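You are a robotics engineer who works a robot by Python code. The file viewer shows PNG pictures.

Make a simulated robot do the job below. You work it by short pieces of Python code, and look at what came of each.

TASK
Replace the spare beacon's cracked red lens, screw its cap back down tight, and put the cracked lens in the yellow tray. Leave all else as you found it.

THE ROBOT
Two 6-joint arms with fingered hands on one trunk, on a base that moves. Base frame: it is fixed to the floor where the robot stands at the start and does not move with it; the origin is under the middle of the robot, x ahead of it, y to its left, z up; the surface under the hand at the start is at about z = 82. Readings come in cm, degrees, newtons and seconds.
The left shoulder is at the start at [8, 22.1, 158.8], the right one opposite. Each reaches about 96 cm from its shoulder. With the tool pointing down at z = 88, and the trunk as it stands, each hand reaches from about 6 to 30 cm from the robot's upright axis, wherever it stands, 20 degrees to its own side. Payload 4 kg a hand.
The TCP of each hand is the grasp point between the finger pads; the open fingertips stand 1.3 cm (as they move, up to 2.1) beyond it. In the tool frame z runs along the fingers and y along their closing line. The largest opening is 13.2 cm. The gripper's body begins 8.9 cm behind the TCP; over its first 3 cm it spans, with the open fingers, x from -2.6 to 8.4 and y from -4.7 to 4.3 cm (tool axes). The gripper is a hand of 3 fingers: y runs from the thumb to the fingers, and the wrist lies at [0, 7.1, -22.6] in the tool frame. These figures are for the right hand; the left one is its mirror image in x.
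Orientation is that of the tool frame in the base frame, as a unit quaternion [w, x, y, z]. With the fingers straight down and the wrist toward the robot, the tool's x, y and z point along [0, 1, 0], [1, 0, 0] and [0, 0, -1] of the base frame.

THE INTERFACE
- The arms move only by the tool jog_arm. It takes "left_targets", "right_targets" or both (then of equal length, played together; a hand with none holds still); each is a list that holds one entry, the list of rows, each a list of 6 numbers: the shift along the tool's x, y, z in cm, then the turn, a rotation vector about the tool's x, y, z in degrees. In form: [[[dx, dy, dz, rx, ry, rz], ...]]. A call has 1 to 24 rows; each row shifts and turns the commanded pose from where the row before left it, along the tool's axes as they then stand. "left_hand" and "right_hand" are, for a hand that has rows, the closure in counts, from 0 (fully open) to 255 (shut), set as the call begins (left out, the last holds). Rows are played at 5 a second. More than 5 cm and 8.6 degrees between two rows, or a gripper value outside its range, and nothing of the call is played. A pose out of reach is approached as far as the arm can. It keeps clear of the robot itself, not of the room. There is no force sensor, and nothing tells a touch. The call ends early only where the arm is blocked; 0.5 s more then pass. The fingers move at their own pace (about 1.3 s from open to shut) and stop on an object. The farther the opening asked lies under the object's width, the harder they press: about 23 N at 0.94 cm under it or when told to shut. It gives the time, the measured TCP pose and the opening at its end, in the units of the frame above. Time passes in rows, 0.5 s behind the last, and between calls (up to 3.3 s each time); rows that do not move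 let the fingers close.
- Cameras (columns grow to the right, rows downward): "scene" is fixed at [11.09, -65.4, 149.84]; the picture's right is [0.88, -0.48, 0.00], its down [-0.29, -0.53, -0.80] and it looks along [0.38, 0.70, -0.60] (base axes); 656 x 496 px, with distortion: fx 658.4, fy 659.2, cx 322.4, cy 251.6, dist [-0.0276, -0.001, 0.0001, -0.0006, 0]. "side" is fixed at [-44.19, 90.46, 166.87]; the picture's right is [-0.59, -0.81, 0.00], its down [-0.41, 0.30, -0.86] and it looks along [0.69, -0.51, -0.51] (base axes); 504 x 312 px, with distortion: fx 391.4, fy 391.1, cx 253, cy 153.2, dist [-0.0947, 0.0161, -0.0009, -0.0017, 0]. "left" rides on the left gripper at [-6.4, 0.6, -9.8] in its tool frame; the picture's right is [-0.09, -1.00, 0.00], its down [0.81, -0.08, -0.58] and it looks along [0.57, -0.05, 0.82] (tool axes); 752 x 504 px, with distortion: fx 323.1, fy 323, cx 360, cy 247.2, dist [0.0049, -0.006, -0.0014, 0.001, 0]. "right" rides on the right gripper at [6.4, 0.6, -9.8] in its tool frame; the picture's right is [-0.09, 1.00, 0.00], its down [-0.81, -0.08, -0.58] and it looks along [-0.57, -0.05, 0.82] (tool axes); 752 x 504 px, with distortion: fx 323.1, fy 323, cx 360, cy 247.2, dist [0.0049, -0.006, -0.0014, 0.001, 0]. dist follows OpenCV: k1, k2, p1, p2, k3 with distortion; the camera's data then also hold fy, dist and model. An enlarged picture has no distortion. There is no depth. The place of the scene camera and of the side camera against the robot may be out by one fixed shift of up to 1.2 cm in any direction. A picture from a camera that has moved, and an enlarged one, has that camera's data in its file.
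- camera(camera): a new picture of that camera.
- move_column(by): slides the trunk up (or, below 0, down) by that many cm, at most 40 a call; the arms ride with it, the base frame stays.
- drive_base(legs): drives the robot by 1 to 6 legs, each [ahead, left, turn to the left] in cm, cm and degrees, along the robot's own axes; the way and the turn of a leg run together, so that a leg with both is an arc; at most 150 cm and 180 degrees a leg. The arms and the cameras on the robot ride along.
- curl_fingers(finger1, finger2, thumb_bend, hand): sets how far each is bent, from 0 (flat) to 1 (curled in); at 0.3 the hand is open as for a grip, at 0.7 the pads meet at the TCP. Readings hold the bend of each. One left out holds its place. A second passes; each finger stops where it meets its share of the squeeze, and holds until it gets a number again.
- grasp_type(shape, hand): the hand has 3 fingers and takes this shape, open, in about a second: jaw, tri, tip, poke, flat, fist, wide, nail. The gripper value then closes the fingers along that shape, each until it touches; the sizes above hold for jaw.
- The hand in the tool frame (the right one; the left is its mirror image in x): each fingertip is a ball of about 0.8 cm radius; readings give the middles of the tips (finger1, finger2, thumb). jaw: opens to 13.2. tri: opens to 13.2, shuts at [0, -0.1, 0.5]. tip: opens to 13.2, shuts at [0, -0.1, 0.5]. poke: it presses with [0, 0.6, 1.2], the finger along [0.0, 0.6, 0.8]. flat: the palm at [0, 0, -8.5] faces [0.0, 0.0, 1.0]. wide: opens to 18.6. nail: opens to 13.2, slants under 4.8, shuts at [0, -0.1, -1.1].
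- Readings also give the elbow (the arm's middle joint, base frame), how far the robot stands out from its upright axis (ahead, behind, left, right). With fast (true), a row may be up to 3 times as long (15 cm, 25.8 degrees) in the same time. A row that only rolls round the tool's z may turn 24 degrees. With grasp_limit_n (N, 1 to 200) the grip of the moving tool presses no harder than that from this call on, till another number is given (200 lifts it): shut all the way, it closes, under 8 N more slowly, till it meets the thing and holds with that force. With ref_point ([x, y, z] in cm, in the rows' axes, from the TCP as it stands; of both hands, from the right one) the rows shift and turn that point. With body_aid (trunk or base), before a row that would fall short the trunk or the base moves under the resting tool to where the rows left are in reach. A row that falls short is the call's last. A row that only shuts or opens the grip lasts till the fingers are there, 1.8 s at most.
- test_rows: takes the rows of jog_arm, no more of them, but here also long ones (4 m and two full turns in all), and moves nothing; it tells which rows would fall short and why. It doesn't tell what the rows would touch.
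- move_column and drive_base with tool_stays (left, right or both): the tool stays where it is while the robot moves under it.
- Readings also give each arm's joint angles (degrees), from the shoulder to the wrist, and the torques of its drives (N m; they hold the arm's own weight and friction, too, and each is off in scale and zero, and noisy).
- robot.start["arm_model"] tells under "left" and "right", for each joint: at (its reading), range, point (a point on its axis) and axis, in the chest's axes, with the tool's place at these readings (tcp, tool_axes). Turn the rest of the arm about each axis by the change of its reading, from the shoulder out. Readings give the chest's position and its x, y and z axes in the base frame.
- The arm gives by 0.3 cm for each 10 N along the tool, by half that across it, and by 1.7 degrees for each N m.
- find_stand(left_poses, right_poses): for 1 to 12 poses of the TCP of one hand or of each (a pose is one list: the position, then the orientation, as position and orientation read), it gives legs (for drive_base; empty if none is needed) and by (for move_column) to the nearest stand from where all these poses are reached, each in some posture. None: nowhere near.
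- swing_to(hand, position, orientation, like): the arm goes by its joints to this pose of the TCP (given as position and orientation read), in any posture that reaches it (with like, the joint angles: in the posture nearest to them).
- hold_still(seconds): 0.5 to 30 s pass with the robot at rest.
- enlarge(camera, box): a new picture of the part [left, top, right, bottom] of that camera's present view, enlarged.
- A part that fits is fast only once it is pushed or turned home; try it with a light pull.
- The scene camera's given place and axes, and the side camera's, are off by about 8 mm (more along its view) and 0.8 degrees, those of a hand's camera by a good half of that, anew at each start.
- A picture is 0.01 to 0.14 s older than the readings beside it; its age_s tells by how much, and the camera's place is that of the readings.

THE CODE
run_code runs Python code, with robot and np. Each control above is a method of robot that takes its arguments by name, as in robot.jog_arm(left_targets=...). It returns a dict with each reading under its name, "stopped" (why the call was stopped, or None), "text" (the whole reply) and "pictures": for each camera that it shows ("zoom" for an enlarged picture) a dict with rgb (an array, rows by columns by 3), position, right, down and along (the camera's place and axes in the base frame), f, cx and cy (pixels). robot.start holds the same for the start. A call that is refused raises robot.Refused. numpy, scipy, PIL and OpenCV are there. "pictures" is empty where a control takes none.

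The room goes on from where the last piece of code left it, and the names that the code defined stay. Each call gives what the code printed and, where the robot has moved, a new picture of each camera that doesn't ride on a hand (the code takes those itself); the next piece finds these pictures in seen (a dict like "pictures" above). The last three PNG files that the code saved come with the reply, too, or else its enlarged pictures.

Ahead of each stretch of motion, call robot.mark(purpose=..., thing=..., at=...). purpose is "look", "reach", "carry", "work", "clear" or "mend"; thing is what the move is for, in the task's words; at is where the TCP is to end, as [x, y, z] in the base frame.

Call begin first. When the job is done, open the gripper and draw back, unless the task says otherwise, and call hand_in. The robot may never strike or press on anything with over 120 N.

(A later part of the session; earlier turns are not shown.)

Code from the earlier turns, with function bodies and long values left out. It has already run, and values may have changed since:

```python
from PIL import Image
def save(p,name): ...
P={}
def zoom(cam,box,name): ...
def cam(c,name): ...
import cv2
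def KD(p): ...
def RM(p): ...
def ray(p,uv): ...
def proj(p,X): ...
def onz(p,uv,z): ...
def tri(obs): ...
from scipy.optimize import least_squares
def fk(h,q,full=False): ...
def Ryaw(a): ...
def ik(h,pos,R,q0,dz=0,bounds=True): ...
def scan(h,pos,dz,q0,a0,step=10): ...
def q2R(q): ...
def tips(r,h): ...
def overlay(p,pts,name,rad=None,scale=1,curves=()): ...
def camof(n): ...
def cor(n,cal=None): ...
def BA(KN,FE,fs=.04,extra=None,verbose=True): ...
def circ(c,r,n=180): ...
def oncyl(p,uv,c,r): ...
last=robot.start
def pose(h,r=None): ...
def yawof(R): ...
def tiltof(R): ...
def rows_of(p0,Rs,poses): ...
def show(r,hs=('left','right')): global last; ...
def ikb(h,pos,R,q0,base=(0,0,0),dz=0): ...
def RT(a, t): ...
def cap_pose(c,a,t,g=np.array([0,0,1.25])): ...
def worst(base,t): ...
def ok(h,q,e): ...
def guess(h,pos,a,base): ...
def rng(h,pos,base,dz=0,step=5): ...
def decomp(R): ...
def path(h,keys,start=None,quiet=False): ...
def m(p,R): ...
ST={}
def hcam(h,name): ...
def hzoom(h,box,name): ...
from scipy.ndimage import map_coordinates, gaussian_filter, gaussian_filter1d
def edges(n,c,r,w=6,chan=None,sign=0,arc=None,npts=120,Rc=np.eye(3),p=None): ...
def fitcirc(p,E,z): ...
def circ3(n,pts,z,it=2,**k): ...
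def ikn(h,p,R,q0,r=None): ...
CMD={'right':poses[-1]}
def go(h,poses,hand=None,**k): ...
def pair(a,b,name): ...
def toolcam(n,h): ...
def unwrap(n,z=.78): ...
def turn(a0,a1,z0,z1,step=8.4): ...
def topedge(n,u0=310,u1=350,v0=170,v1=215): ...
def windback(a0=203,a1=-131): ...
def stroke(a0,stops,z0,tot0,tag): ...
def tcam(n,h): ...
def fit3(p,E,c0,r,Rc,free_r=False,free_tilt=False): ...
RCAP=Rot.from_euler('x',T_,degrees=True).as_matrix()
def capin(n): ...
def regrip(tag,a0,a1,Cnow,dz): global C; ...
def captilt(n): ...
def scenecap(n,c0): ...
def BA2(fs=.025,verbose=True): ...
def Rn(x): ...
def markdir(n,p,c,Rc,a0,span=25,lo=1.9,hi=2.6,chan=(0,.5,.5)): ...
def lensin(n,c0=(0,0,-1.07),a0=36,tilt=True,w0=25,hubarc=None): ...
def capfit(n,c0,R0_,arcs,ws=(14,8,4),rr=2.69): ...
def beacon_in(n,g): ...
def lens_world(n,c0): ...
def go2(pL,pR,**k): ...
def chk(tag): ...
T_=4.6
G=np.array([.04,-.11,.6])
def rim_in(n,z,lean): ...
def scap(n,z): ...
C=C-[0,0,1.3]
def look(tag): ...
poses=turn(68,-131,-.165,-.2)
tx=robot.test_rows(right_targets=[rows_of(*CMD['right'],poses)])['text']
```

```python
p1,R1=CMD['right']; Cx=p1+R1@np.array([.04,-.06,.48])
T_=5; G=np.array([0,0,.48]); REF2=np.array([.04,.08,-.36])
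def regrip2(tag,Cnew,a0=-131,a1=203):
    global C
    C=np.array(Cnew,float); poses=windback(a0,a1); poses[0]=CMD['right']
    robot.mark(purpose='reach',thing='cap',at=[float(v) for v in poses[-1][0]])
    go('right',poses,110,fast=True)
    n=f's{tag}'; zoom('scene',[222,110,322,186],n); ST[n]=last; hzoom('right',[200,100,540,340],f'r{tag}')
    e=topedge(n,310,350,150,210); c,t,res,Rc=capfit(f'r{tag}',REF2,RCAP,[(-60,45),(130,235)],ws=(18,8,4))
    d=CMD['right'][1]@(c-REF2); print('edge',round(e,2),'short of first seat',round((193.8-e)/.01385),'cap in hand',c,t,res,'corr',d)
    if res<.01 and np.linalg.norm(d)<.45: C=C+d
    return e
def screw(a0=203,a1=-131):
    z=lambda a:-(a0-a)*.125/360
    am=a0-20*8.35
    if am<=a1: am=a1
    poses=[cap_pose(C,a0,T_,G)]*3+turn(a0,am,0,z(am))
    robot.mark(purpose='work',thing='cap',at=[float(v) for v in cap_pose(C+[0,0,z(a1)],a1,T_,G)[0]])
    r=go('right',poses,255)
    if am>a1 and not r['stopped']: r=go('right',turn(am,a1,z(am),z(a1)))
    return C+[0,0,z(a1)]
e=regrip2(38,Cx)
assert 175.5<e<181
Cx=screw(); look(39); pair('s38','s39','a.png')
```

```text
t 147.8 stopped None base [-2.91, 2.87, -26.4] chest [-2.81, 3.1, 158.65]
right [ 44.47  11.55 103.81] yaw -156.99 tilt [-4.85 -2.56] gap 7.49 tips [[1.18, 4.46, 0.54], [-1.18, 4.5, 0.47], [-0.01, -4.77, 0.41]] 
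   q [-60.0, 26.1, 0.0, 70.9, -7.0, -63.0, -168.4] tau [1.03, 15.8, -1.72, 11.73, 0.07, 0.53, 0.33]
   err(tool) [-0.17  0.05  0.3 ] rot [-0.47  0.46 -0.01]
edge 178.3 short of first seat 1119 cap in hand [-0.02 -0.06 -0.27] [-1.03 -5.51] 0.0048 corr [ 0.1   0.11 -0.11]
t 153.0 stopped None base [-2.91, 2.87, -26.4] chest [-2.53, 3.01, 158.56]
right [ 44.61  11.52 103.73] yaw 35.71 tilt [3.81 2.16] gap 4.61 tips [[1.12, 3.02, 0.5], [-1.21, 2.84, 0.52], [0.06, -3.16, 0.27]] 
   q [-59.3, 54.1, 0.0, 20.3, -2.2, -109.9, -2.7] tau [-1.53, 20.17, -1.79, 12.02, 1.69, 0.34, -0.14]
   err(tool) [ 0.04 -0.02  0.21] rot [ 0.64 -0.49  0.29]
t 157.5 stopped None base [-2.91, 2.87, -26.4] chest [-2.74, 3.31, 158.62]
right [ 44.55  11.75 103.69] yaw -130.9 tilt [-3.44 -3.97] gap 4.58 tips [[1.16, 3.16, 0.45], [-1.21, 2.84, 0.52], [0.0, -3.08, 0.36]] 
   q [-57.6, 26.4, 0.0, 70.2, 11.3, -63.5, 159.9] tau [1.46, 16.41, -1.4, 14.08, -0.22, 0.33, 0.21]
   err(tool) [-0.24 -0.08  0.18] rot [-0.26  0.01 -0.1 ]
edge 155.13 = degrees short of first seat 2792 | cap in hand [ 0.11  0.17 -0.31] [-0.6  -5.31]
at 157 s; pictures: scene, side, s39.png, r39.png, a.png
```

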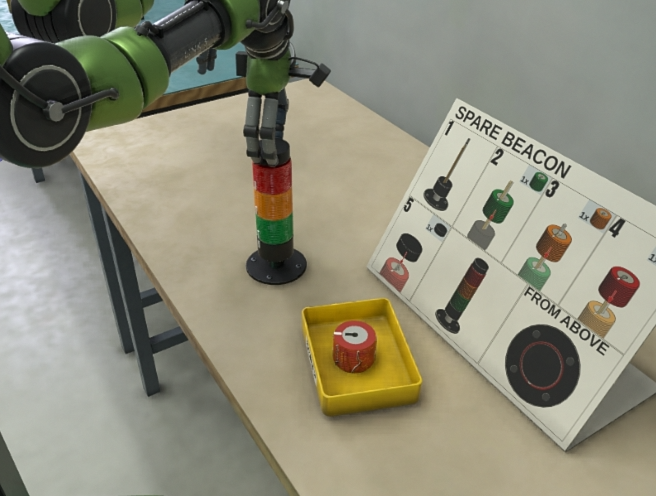

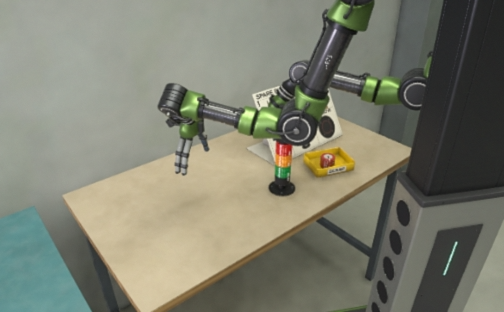

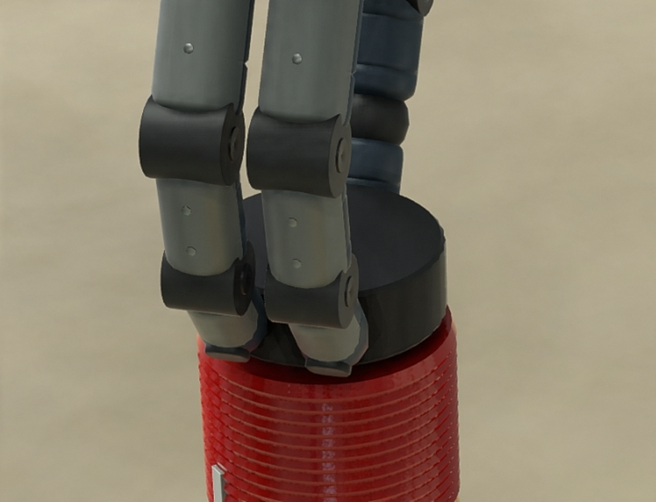

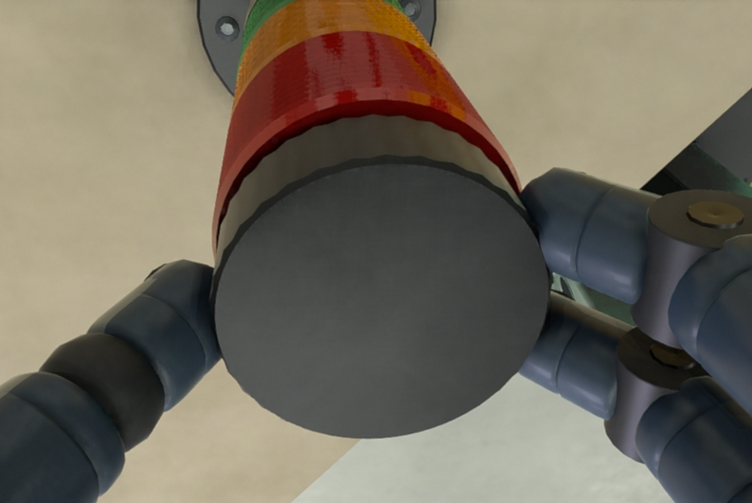

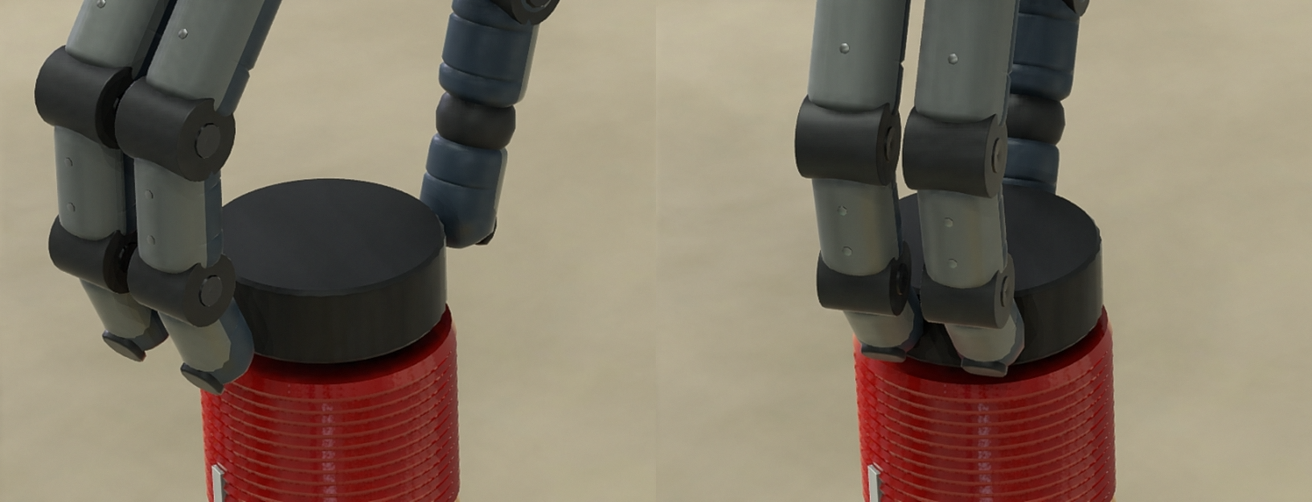

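```python
e=regrip2(40,Cx+[-.04,-.05,0])
assert 181<e<185
Cx=screw()
e=regrip2(41,Cx)
assert 186<e<189
Cx=screw(); look(42); pair('s40','s41','a.png')
```

```text
t 163.5 stopped None base [-2.91, 2.87, -26.4] chest [-2.7, 3.09, 158.52]
right [ 44.49  11.59 103.68] yaw -157.08 tilt [-4.63 -2.42] gap 7.43 tips [[1.15, 4.59, 0.52], [-1.13, 4.53, 0.48], [-0.02, -4.69, 0.47]] 
   q [-60.0, 26.1, 0.0, 70.8, -7.3, -62.5, -168.1] tau [0.52, 15.59, -1.41, 11.78, -0.07, 0.49, 0.21]
   err(tool) [-0.17  0.1   0.21] rot [-0.21  0.42  0.08]
edge 182.75 short of first seat 798 cap in hand [-0.01  0.01 -0.23] [-1.15 -5.07] 0.0037 corr [ 0.03  0.07 -0.13]
t 168.5 stopped None base [-2.91, 2.87, -26.4] chest [-2.65, 3.05, 158.52]
right [ 44.55  11.49 103.39] yaw 35.87 tilt [4.27 2.32] gap 4.52 tips [[1.26, 2.92, 0.48], [-1.21, 3.0, 0.48], [0.05, -3.15, 0.34]] 
   q [-59.5, 53.2, 0.0, 21.9, -2.3, -110.1, -2.8] tau [-0.55, 19.89, -2.28, 12.05, 0.95, 0.15, 0.1]
   err(tool) [ 0.03 -0.1   0.29] rot [ 0.18 -0.64  0.13]
t 172.9 stopped None base [-2.91, 2.87, -26.4] chest [-2.64, 3.03, 158.62]
right [ 44.55  11.7  103.43] yaw -131.16 tilt [-3.23 -4.05] gap 4.51 tips [[1.15, 3.06, 0.47], [-1.21, 3.0, 0.48], [-0.02, -3.15, 0.34]] 
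   q [-57.6, 26.3, 0.0, 70.0, 11.1, -62.9, 160.0] tau [-0.85, 16.44, -1.51, 14.24, 1.38, 0.49, 0.57]
   err(tool) [-0.19 -0.03  0.2 ] rot [-0.18  0.22  0.16]
t 178.9 stopped None base [-2.91, 2.87, -26.4] chest [-2.68, 3.25, 158.65]
right [ 44.53  11.75 103.59] yaw -157.33 tilt [-4.66 -2.26] gap 7.64 tips [[1.14, 4.53, 0.63], [-1.15, 4.47, 0.45], [0.04, -4.7, 0.44]] 
   q [-60.2, 26.2, 0.0, 70.5, -7.3, -62.3, -167.7] tau [0.73, 15.11, -1.43, 12.2, 0.1, 0.42, 0.21]
   err(tool) [-0.25  0.07  0.05] rot [-0.18  0.25  0.33]
edge 187.1 short of first seat 484 cap in hand [ 0.2   0.08 -0.21] [-0.92 -5.09] 0.005 corr [ 0.05 -0.16 -0.15]
t 184.1 stopped None base [-2.92, 2.87, -26.4] chest [-2.61, 3.08, 158.67]
right [ 44.51  11.52 103.46] yaw 35.82 tilt [4.12 2.27] gap 4.55 tips [[1.26, 3.02, 0.47], [-1.21, 2.89, 0.54], [0.06, -3.21, 0.32]] 
   q [-59.4, 54.6, 0.0, 18.6, -2.2, -108.3, -2.7] tau [-0.15, 20.04, -1.75, 11.11, 0.61, 0.19, 0.18]
   err(tool) [ 0.23 -0.03 -0.04] rot [ 0.33 -0.59  0.18]
t 188.5 stopped None base [-2.91, 2.88, -26.4] chest [-2.72, 3.19, 158.63]
right [ 44.53  11.8  103.32] yaw -131.25 tilt [-3.62 -3.77] gap 4.52 tips [[1.26, 3.02, 0.47], [-1.21, 2.89, 0.54], [0.06, -3.21, 0.32]] 
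   q [-57.4, 26.2, 0.0, 69.8, 11.5, -62.8, 160.1] tau [0.91, 16.08, -1.61, 14.13, -0.06, 0.19, 0.29]
   err(tool) [-0.41 -0.16  0.04] rot [-0.23 -0.26  0.25]
edge 153.95 = degrees short of first seat 2878 | cap in hand [ 0.03  0.09 -0.4 ] [-0.41 -5.15]
at 188 s; pictures: scene, side, s42.png, r42.png, a.png
```

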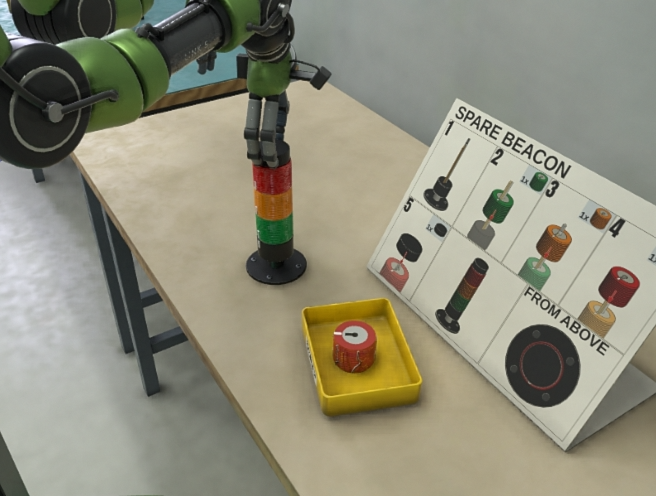

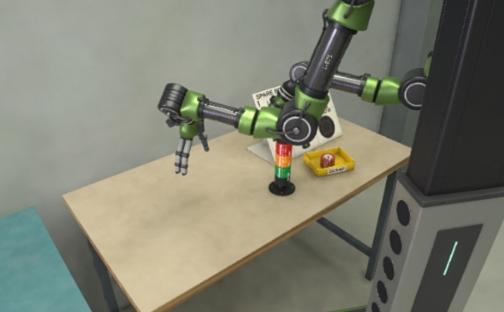

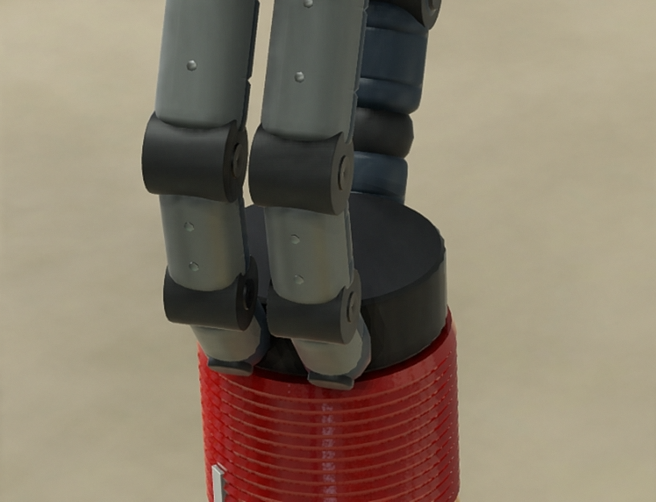

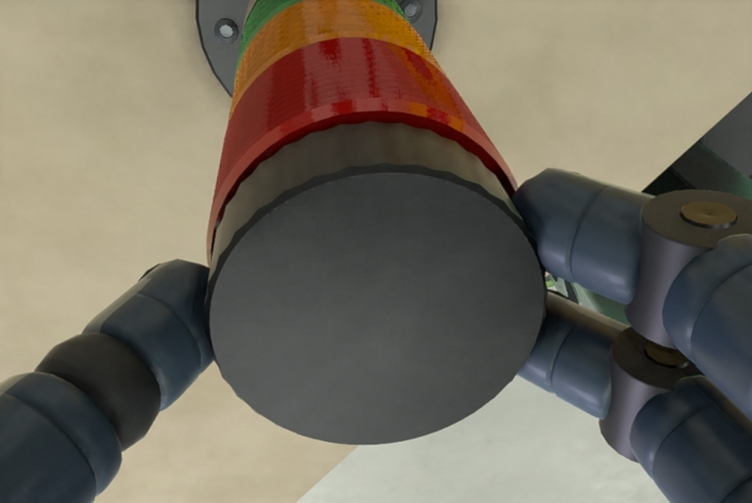

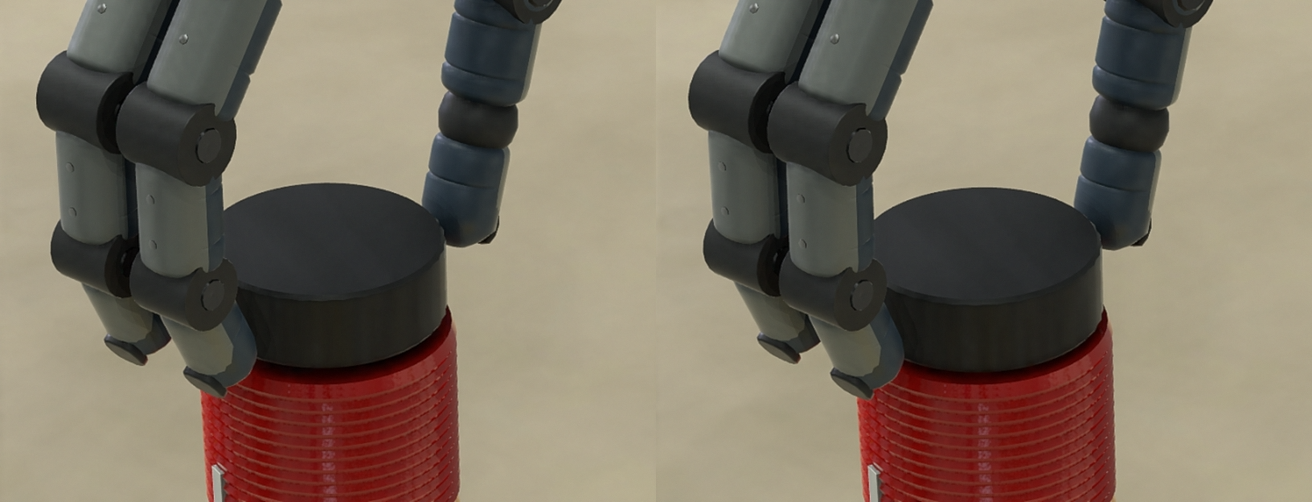

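```python
def flute(n):
    p=tcam(n,'right'); c,t,e,Rc=capfit(n,REF2,RCAP,[(-60,45),(130,235)],ws=(18,8,4)); c=c+RCAP[:,2]*1.7
    E=edges(n,c,2.66,w=9,sign=1,chan=[1,-1,0],arc=[(-42,42)],npts=1200,Rc=RCAP,p=p)
    o=p['position']; rs=np.array([ray(p,e)[1] for e in E]); nr=RCAP[:,2]; Q=(o+rs*(((c-o)@nr)/(rs@nr))[:,None]-c)@RCAP
    a=np.degrees(np.arctan2(Q[:,1],Q[:,0])); rr=np.hypot(Q[:,0],Q[:,1])
    A=np.c_[np.cos(np.radians(36*a)),np.sin(np.radians(36*a)),np.vander(a/40,4)]
    s=least_squares(lambda x:A@x-rr,np.linalg.lstsq(A,rr,rcond=None)[0],loss='cauchy',f_scale=.015).x
    return round(np.degrees(np.arctan2(s[1],s[0]))/36%10,2),round(np.hypot(s[0],s[1]),4)
for n in ['r4_b','r5_b','r6_b','r7_b','r8_b','r35','r36','r37','r38','r39','r40','r41','r42']: print(n,round(yawof(pose('right',ST[n])[1]),1),flute(n))
```

```text
r4_b -131.1 (np.float64(5.55), np.float64(0.0127))
r5_b -114.9 (np.float64(7.03), np.float64(0.0125))
r6_b -20.1 (np.float64(5.49), np.float64(0.0136))
r7_b 152.3 (np.float64(7.07), np.float64(0.0128))
r8_b -156.7 (np.float64(7.07), np.float64(0.0121))
r35 -159.0 (np.float64(6.01), np.float64(0.0132))
r36 68.1 (np.float64(6.94), np.float64(0.0128))
r37 -130.9 (np.float64(5.04), np.float64(0.0106))
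r38 -157.0 (np.float64(8.32), np.float64(0.0124))
r39 -130.9 (np.float64(4.5), np.float64(0.0125))
r40 -157.1 (np.float64(8.6), np.float64(0.0118))
r41 -157.3 (np.float64(9.14), np.float64(0.0124))
r42 -131.2 (np.float64(5.44), np.float64(0.0126))
at 188 s; pictures: none, as the robot has not moved
```

```python
e=regrip2(43,Cx+[0,0,.02],a1=160); print(flute('r43'))
rem=(193.8-e)/.01385; print(rem)
a1=160-min(rem,165)
poses=[cap_pose(C,160,T_,G)]*4+turn(160,a1,0,-(160-a1)*.125/360)
robot.mark(purpose='work',thing='cap',at=[float(v) for v in poses[-1][0]])
r=go('right',poses,255); Z1=-(160-a1)*.125/360; look(44); print(a1,flute('r44')); pair('s6','s44','a.png')
```

```text
t 193.8 stopped None base [-2.91, 2.87, -26.4] chest [-2.62, 3.18, 158.83]
right [ 44.62  11.59 103.53] yaw 159.69 tilt [-4.92  1.46] gap 7.43 tips [[1.17, 4.48, 0.47], [-1.2, 4.47, 0.46], [0.09, -4.74, 0.41]] 
   q [-63.1, 30.0, 0.0, 63.9, -30.0, -75.2, -120.2] tau [1.15, 15.56, -1.68, 12.55, -0.34, 0.24, 0.24]
   err(tool) [-0.17  0.21 -0.12] rot [-0.13  0.31  0.31]
edge 191.51 short of first seat 166 cap in hand [-0.03  0.06 -0.25] [-1.   -5.02] 0.0041 corr [ 0.04  0.06 -0.12]
(np.float64(6.59), np.float64(0.0134))
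165.50484387153736
t 199.0 stopped None base [-2.91, 2.87, -26.4] chest [-2.49, 3.18, 158.7]
right [ 44.46  11.53 103.35] yaw -5.16 tilt [ 4.41 -1.09] gap 4.01 tips [[1.26, 2.7, 0.53], [-1.2, 2.64, 0.57], [0.04, -2.74, 0.34]] 
   q [-56.3, 48.6, 0.0, 30.5, 20.1, -108.4, 36.6] tau [-0.4, 19.23, -1.69, 12.23, 1.38, 0.05, 0.04]
   err(tool) [ 0.07 -0.24 -0.15] rot [ 0.51 -0.7   0.16]
edge 193.65 = degrees short of first seat 11 | cap in hand [-0.04  0.15 -0.3 ] [-0.87 -4.45]
-5 (np.float64(3.4), np.float64(0.0126))
at 199 s; pictures: scene, side, s44.png, r44.png, a.png
```

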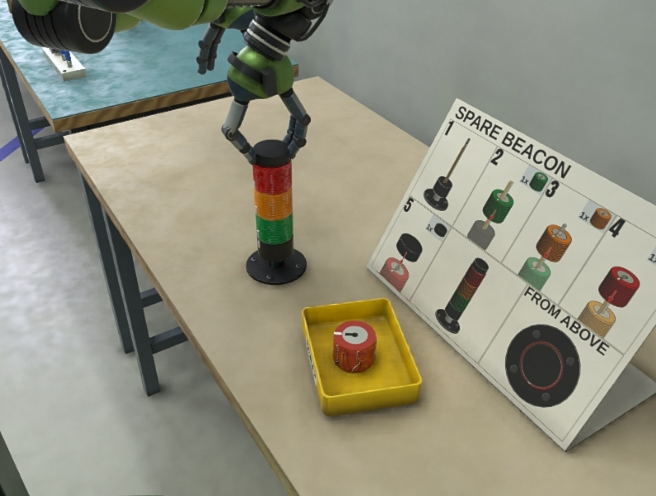

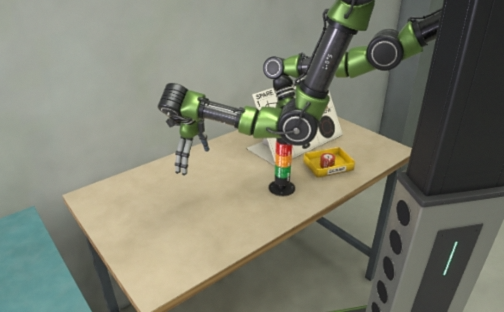

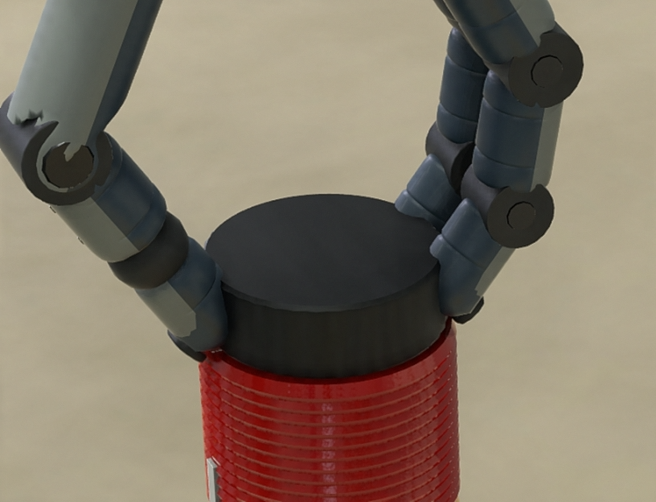

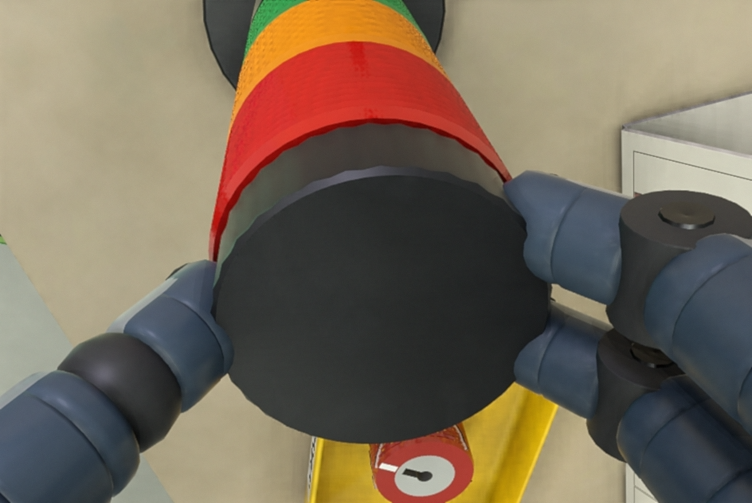

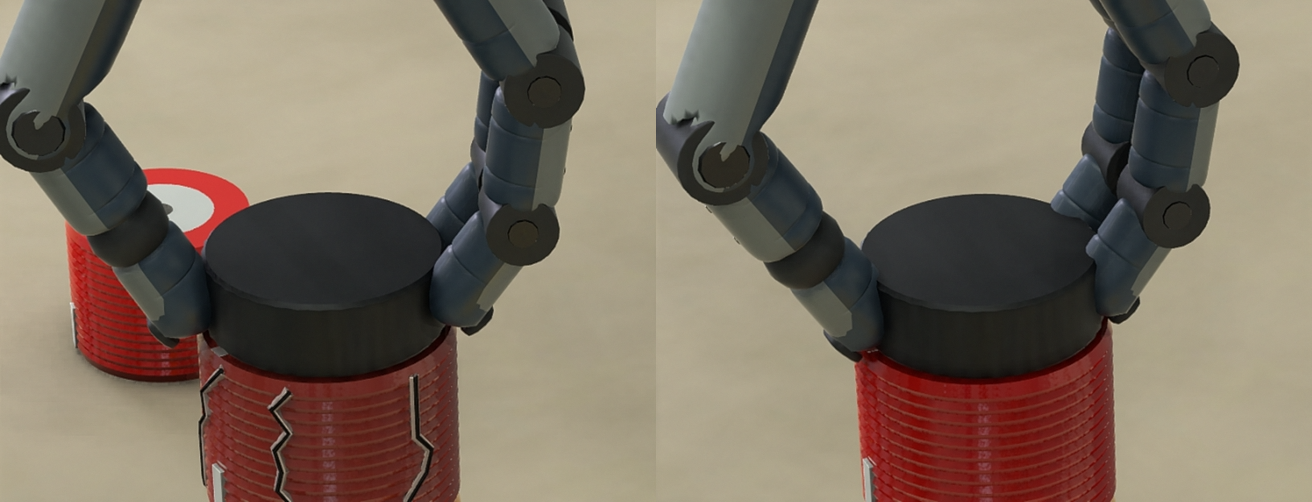

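```python
a2=a1-24
poses=turn(a1,a2,Z1,Z1-.01,step=6)
robot.mark(purpose='work',thing='cap',at=[float(v) for v in poses[-1][0]])
r=go('right',poses); look(45); print(a2,flute('r45')); pair('s44','s45','a.png'); pair('r44','r45','b.png')
```

```text
t 200.3 stopped None base [-2.91, 2.87, -26.4] chest [-2.64, 3.07, 158.81]
right [ 44.31  11.68 103.35] yaw -29.15 tilt [ 3.84 -2.92] gap 4.01 tips [[1.23, 2.73, 0.46], [-1.26, 2.75, 0.58], [-0.05, -2.64, 0.2]] 
   q [-55.0, 42.9, 0.0, 41.2, 29.8, -103.2, 59.8] tau [1.0, 18.03, -1.88, 10.89, 0.53, 0.51, 0.14]
   err(tool) [ 0.   -0.44 -0.18] rot [ 0.22 -0.7   0.14]
edge 193.95 = degrees short of first seat -11 | cap in hand [-0.03  0.28 -0.31] [-0.63 -4.49]
-29 (np.float64(4.32), np.float64(0.0144))
at 200 s; pictures: scene, side, r45.png, a.png, b.png
```

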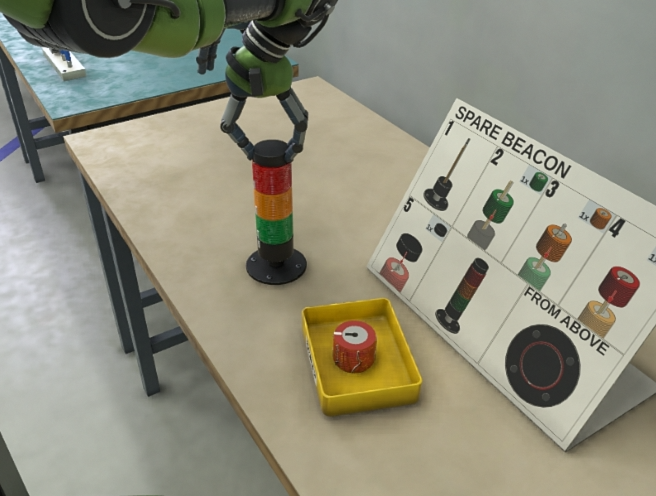

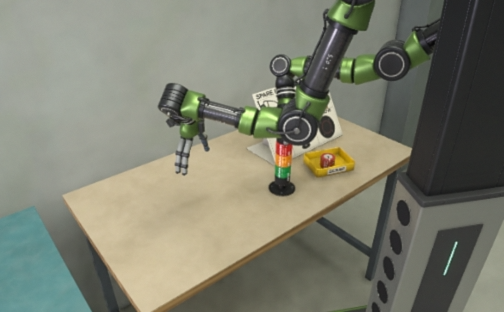

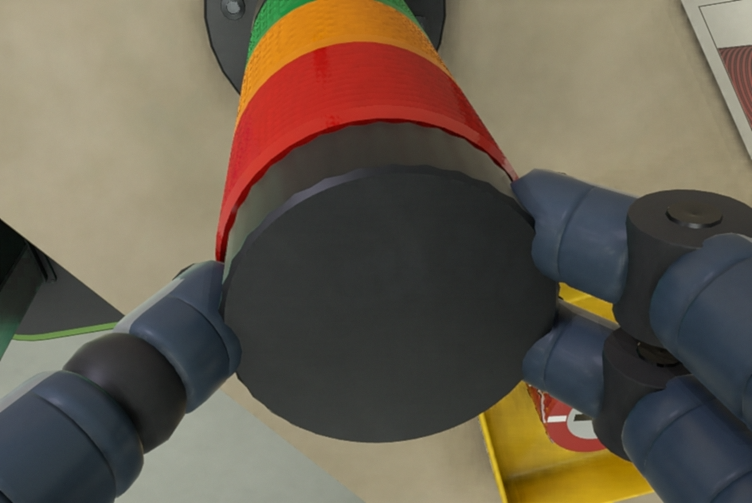

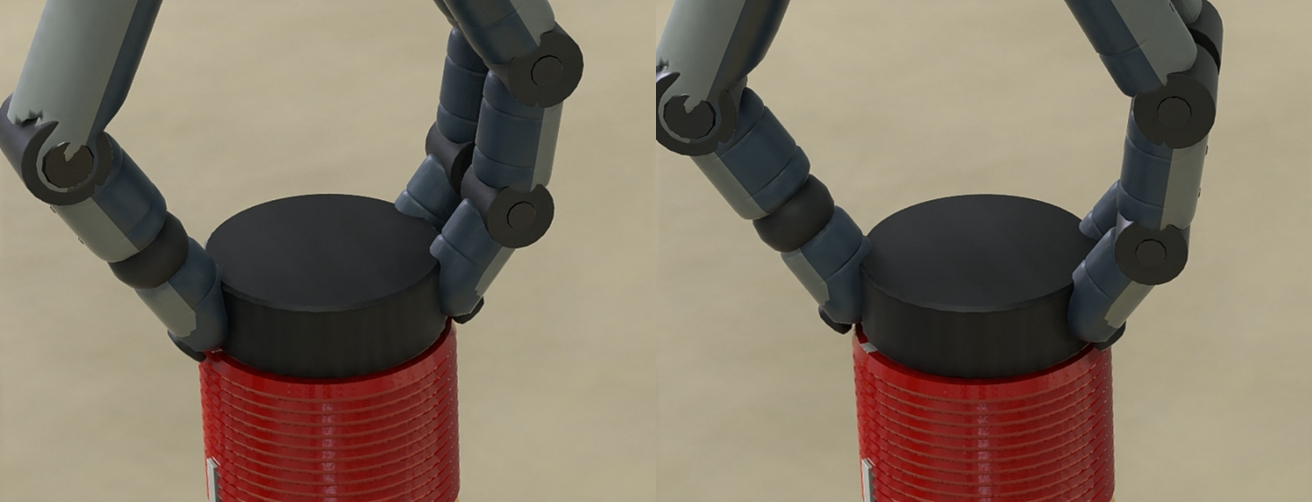

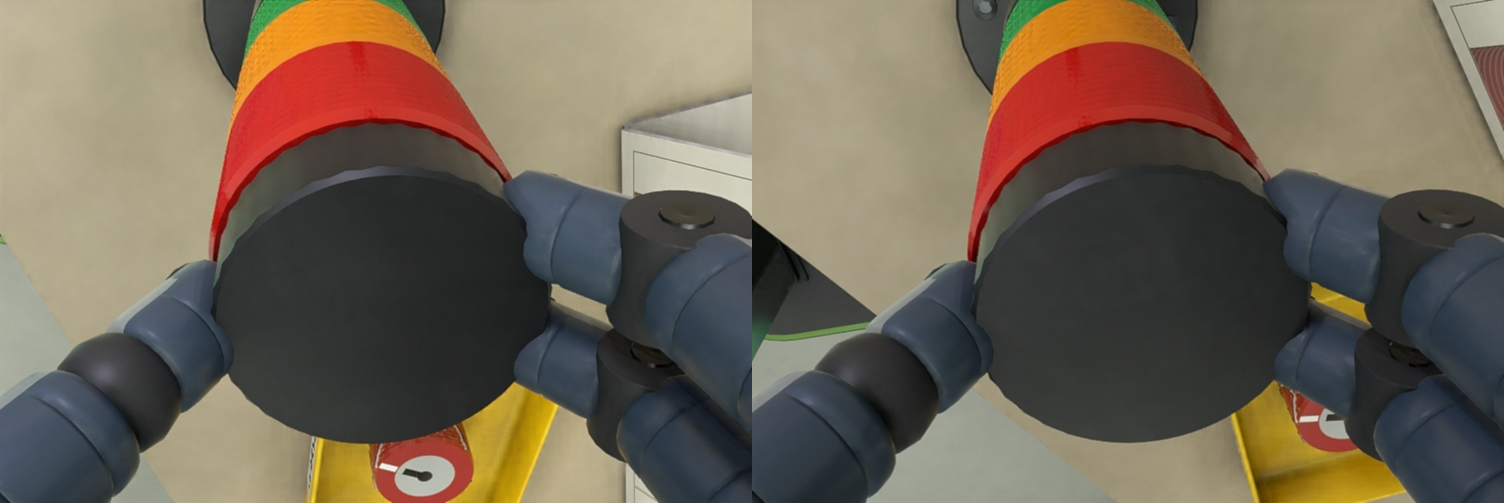

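```python
a3=a2-34
poses=turn(a2,a3,Z1-.01,Z1-.025,step=6)
robot.mark(purpose='work',thing='cap',at=[float(v) for v in poses[-1][0]])
r=go('right',poses); look(46); print(a3,flute('r46')); pair('s45','s46','a.png'); pair('r45','r46','b.png')
```

```text
t 201.9 stopped None base [-2.91, 2.88, -26.3] chest [-2.62, 3.2, 158.79]
right [ 44.42  11.6  103.44] yaw -63.25 tilt [ 2.22 -4.88] gap 4.02 tips [[1.25, 2.65, 0.48], [-1.21, 2.7, 0.47], [-0.05, -2.64, 0.2]] 
   q [-54.3, 35.3, 0.0, 54.9, 34.6, -89.6, 91.2] tau [1.92, 16.58, -2.28, 11.87, 0.05, 0.0, 0.58]
   err(tool) [-0.22 -0.23 -0.27] rot [-0.37 -0.24  0.25]
edge 194.38 = degrees short of first seat -42 | cap in hand [ 0.02  0.22 -0.31] [-0.07 -5.24]
-63 (np.float64(1.85), np.float64(0.0133))
at 202 s; pictures: scene, side, r46.png, a.png, b.png
```

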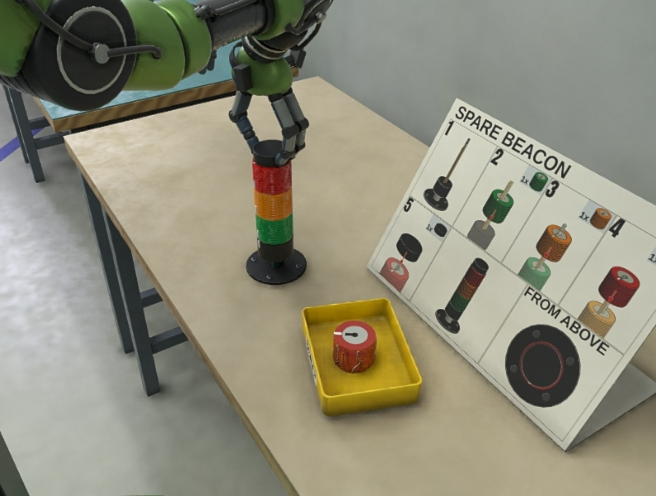

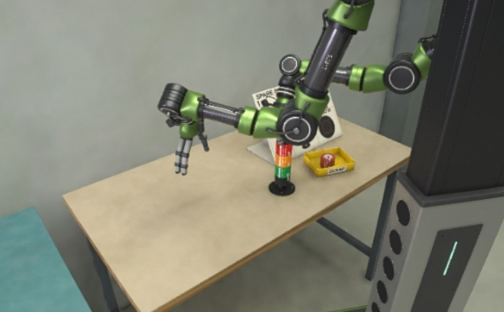

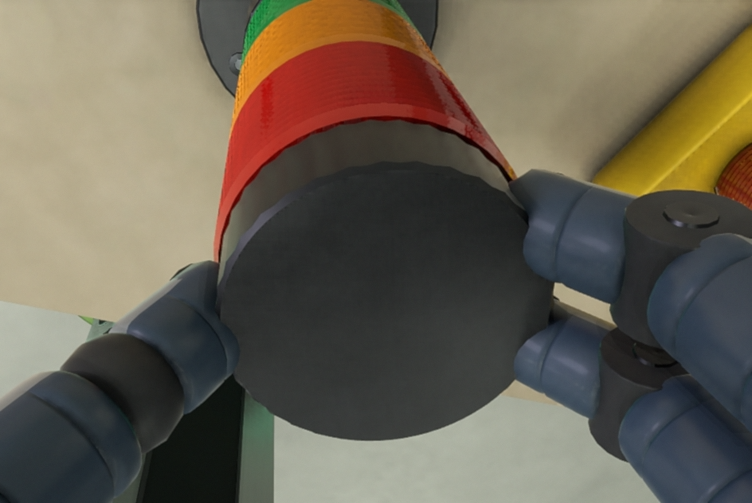

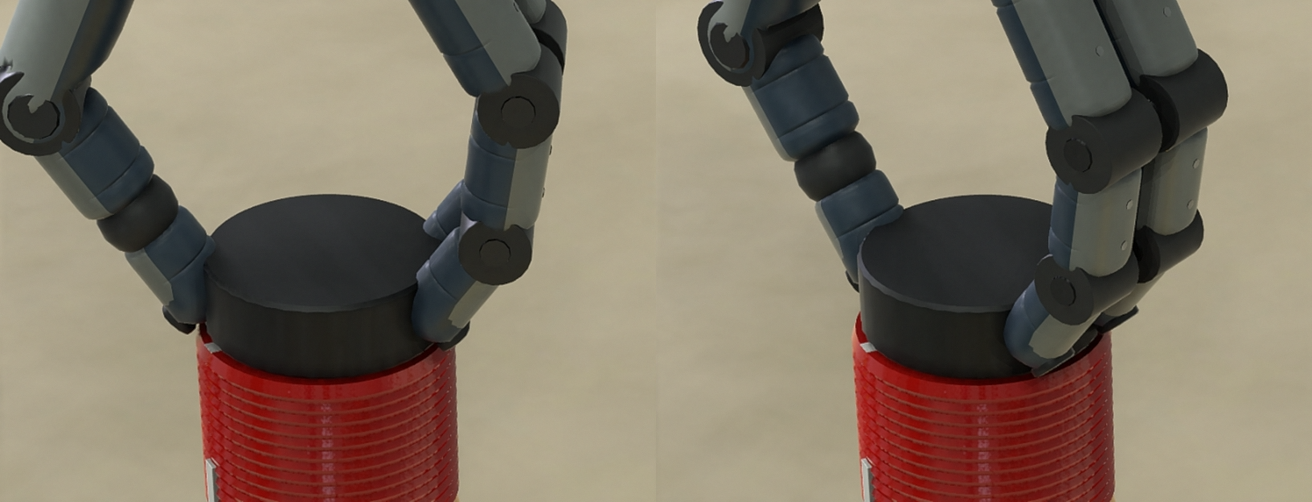

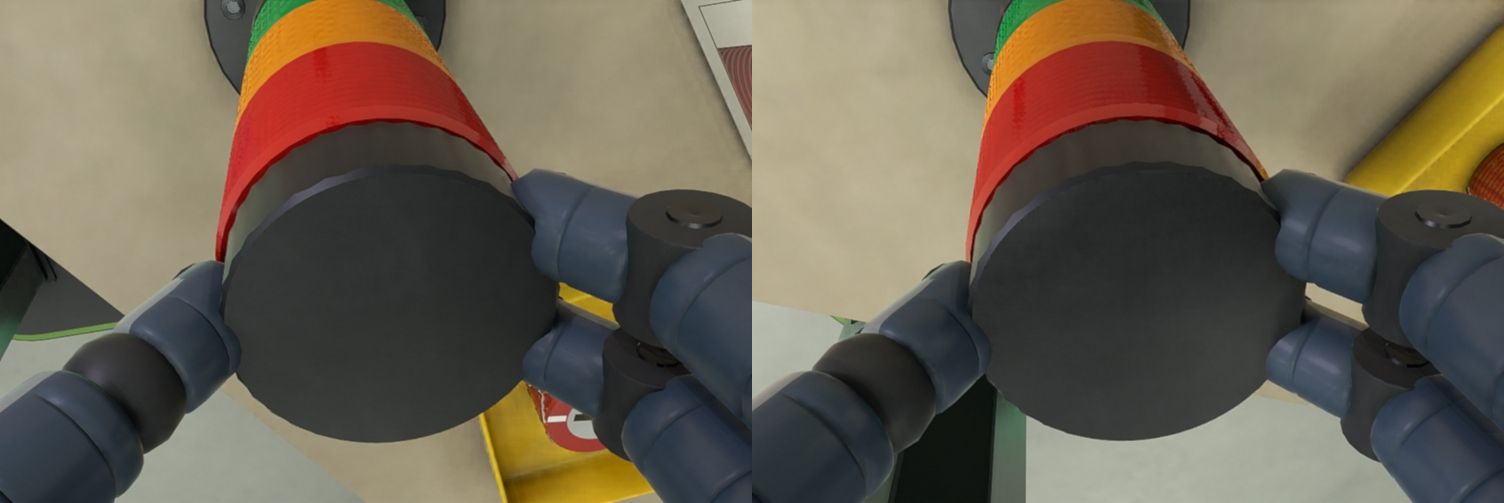

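```python
a4=a3-25
poses=turn(a3,a4,Z1-.025,Z1-.03,step=5)
robot.mark(purpose='work',thing='cap',at=[float(v) for v in poses[-1][0]])
r=go('right',poses); look(47); print(a4,flute('r47'),[round(topedge(n,292,318,170,215),2) for n in ('s44','s45','s46','s47')]); pair('s46','s47','a.png'); pair('r46','r47','b.png')
```

```text
t 203.3 stopped None base [-2.91, 2.87, -26.4] chest [-2.63, 3.18, 158.79]
right [ 44.49  11.66 103.28] yaw -88.05 tilt [ 0.09 -5.26] gap 4.02 tips [[1.25, 2.65, 0.48], [-1.2, 2.6, 0.58], [-0.05, -2.64, 0.2]] 
   q [-54.7, 30.9, 0.0, 62.3, 31.6, -78.0, 113.8] tau [1.23, 15.37, -1.42, 12.24, 0.17, 0.11, 0.42]
   err(tool) [-0.25 -0.18 -0.11] rot [-0.27 -0.09  0.05]
edge 194.95 = degrees short of first seat -83 | cap in hand [ 0.08  0.2  -0.37] [ 0.63 -5.  ]
-88 (np.float64(1.61), np.float64(0.0047)) [np.float64(194.66), np.float64(194.96), np.float64(195.34), np.float64(195.3)]
at 203 s; pictures: scene, side, r47.png, a.png, b.png
```

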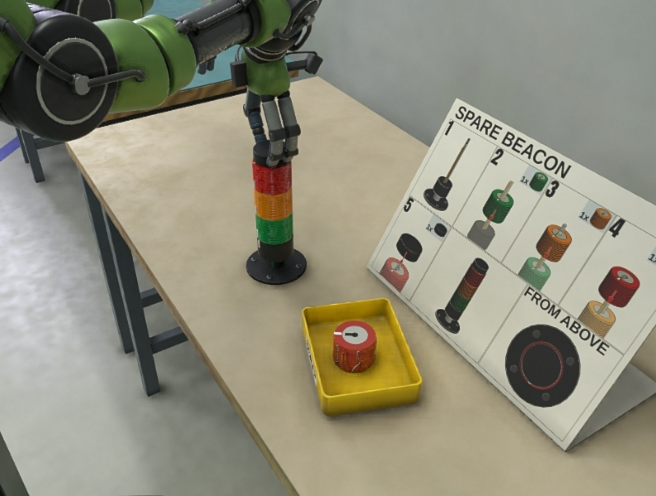

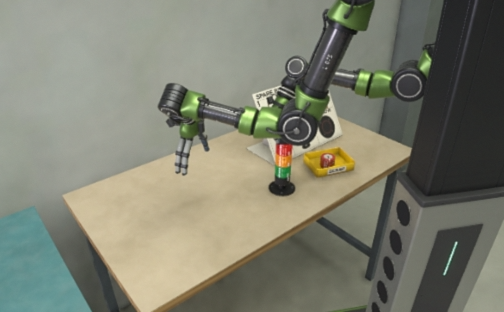

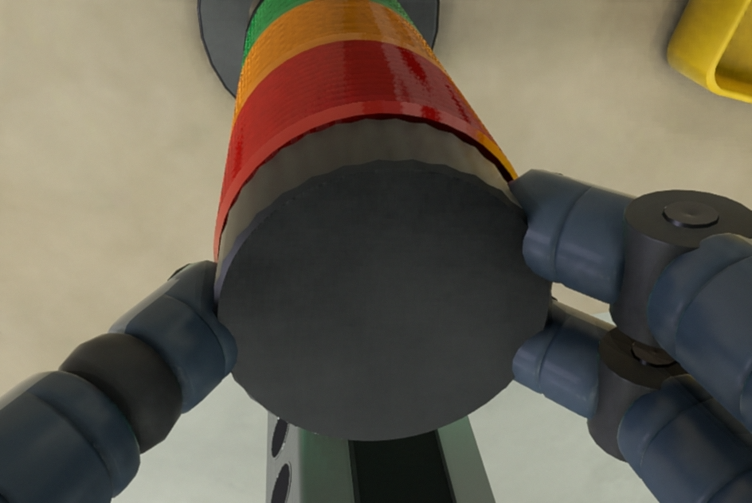

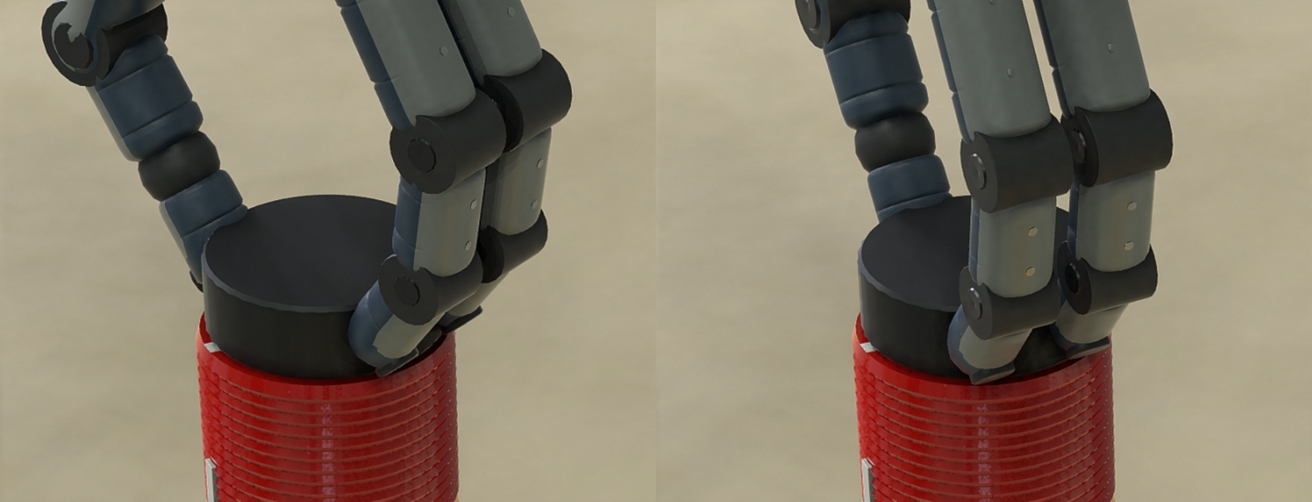

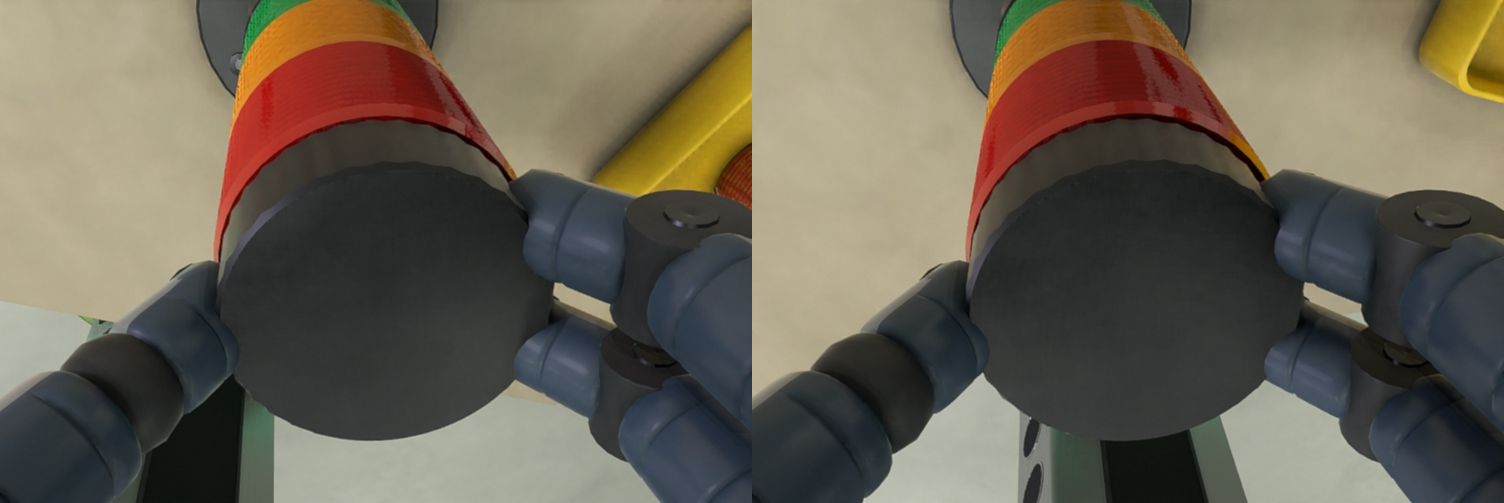

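```python
def strip(n):
    p=tcam(n,'right'); c,t,e,Rc=capfit(n,REF2,RCAP,[(-60,45),(130,235)],ws=(18,8,4))
    out=[]
    for dz,r0 in ((1.7,2.66),(0,2.69)):
        a=np.radians(np.linspace(-50,50,1200)); rr=np.linspace(r0+.2,r0-.15,60)
        Q=c+np.stack([np.outer(rr,np.cos(a)),np.outer(rr,np.sin(a)),np.full((60,1200),dz)],-1)@RCAP.T
        u=proj(p,Q.reshape(-1,3)).reshape(60,1200,2).astype(np.float32)
        out.append(np.clip(cv2.remap(P[n]['rgb'].astype(np.uint8),u[...,0],u[...,1],cv2.INTER_CUBIC).astype(float)*3-70,0,255).astype(np.uint8))
    return np.vstack(out+[np.full((8,1200,3),255,np.uint8)])
Image.fromarray(np.vstack([strip(n) for n in ['r43','r44','r45','r46','r47']])).save('a.png')
def rise_front(n,u0=225,u1=290):
    """height of the cap's top front edge and bottom front edge, left part"""
    im=P[n]['rgb'].astype(float); g=im[...,0]-im[...,1]; ys=[]
    for u in range(u0+15,u1):
        d=np.gradient(gaussian_filter1d(g[335:385,u],1)); k=np.argmax(d); w=np.clip(d[max(k-2,0):k+3],0,None); ys.append(335+k+(w@(np.arange(len(w))-2))/w.sum())
    return round(np.mean(ys),2)
print([(n,rise_front(n)) for n in ('s44','s45','s46','s47')])
Image.fromarray(np.hstack([cv2.resize(P[n]['rgb'][180:390,190:330].astype(np.uint8),None,fx=3,fy=3,interpolation=cv2.INTER_CUBIC) for n in ('s45','s46','s47')])).save('b.png')
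```

```text
[('s44', np.float64(372.23)), ('s45', np.float64(370.73)), ('s46', np.float64(371.2)), ('s47', np.float64(371.28))]
at 203 s; pictures: a.png, b.png
```

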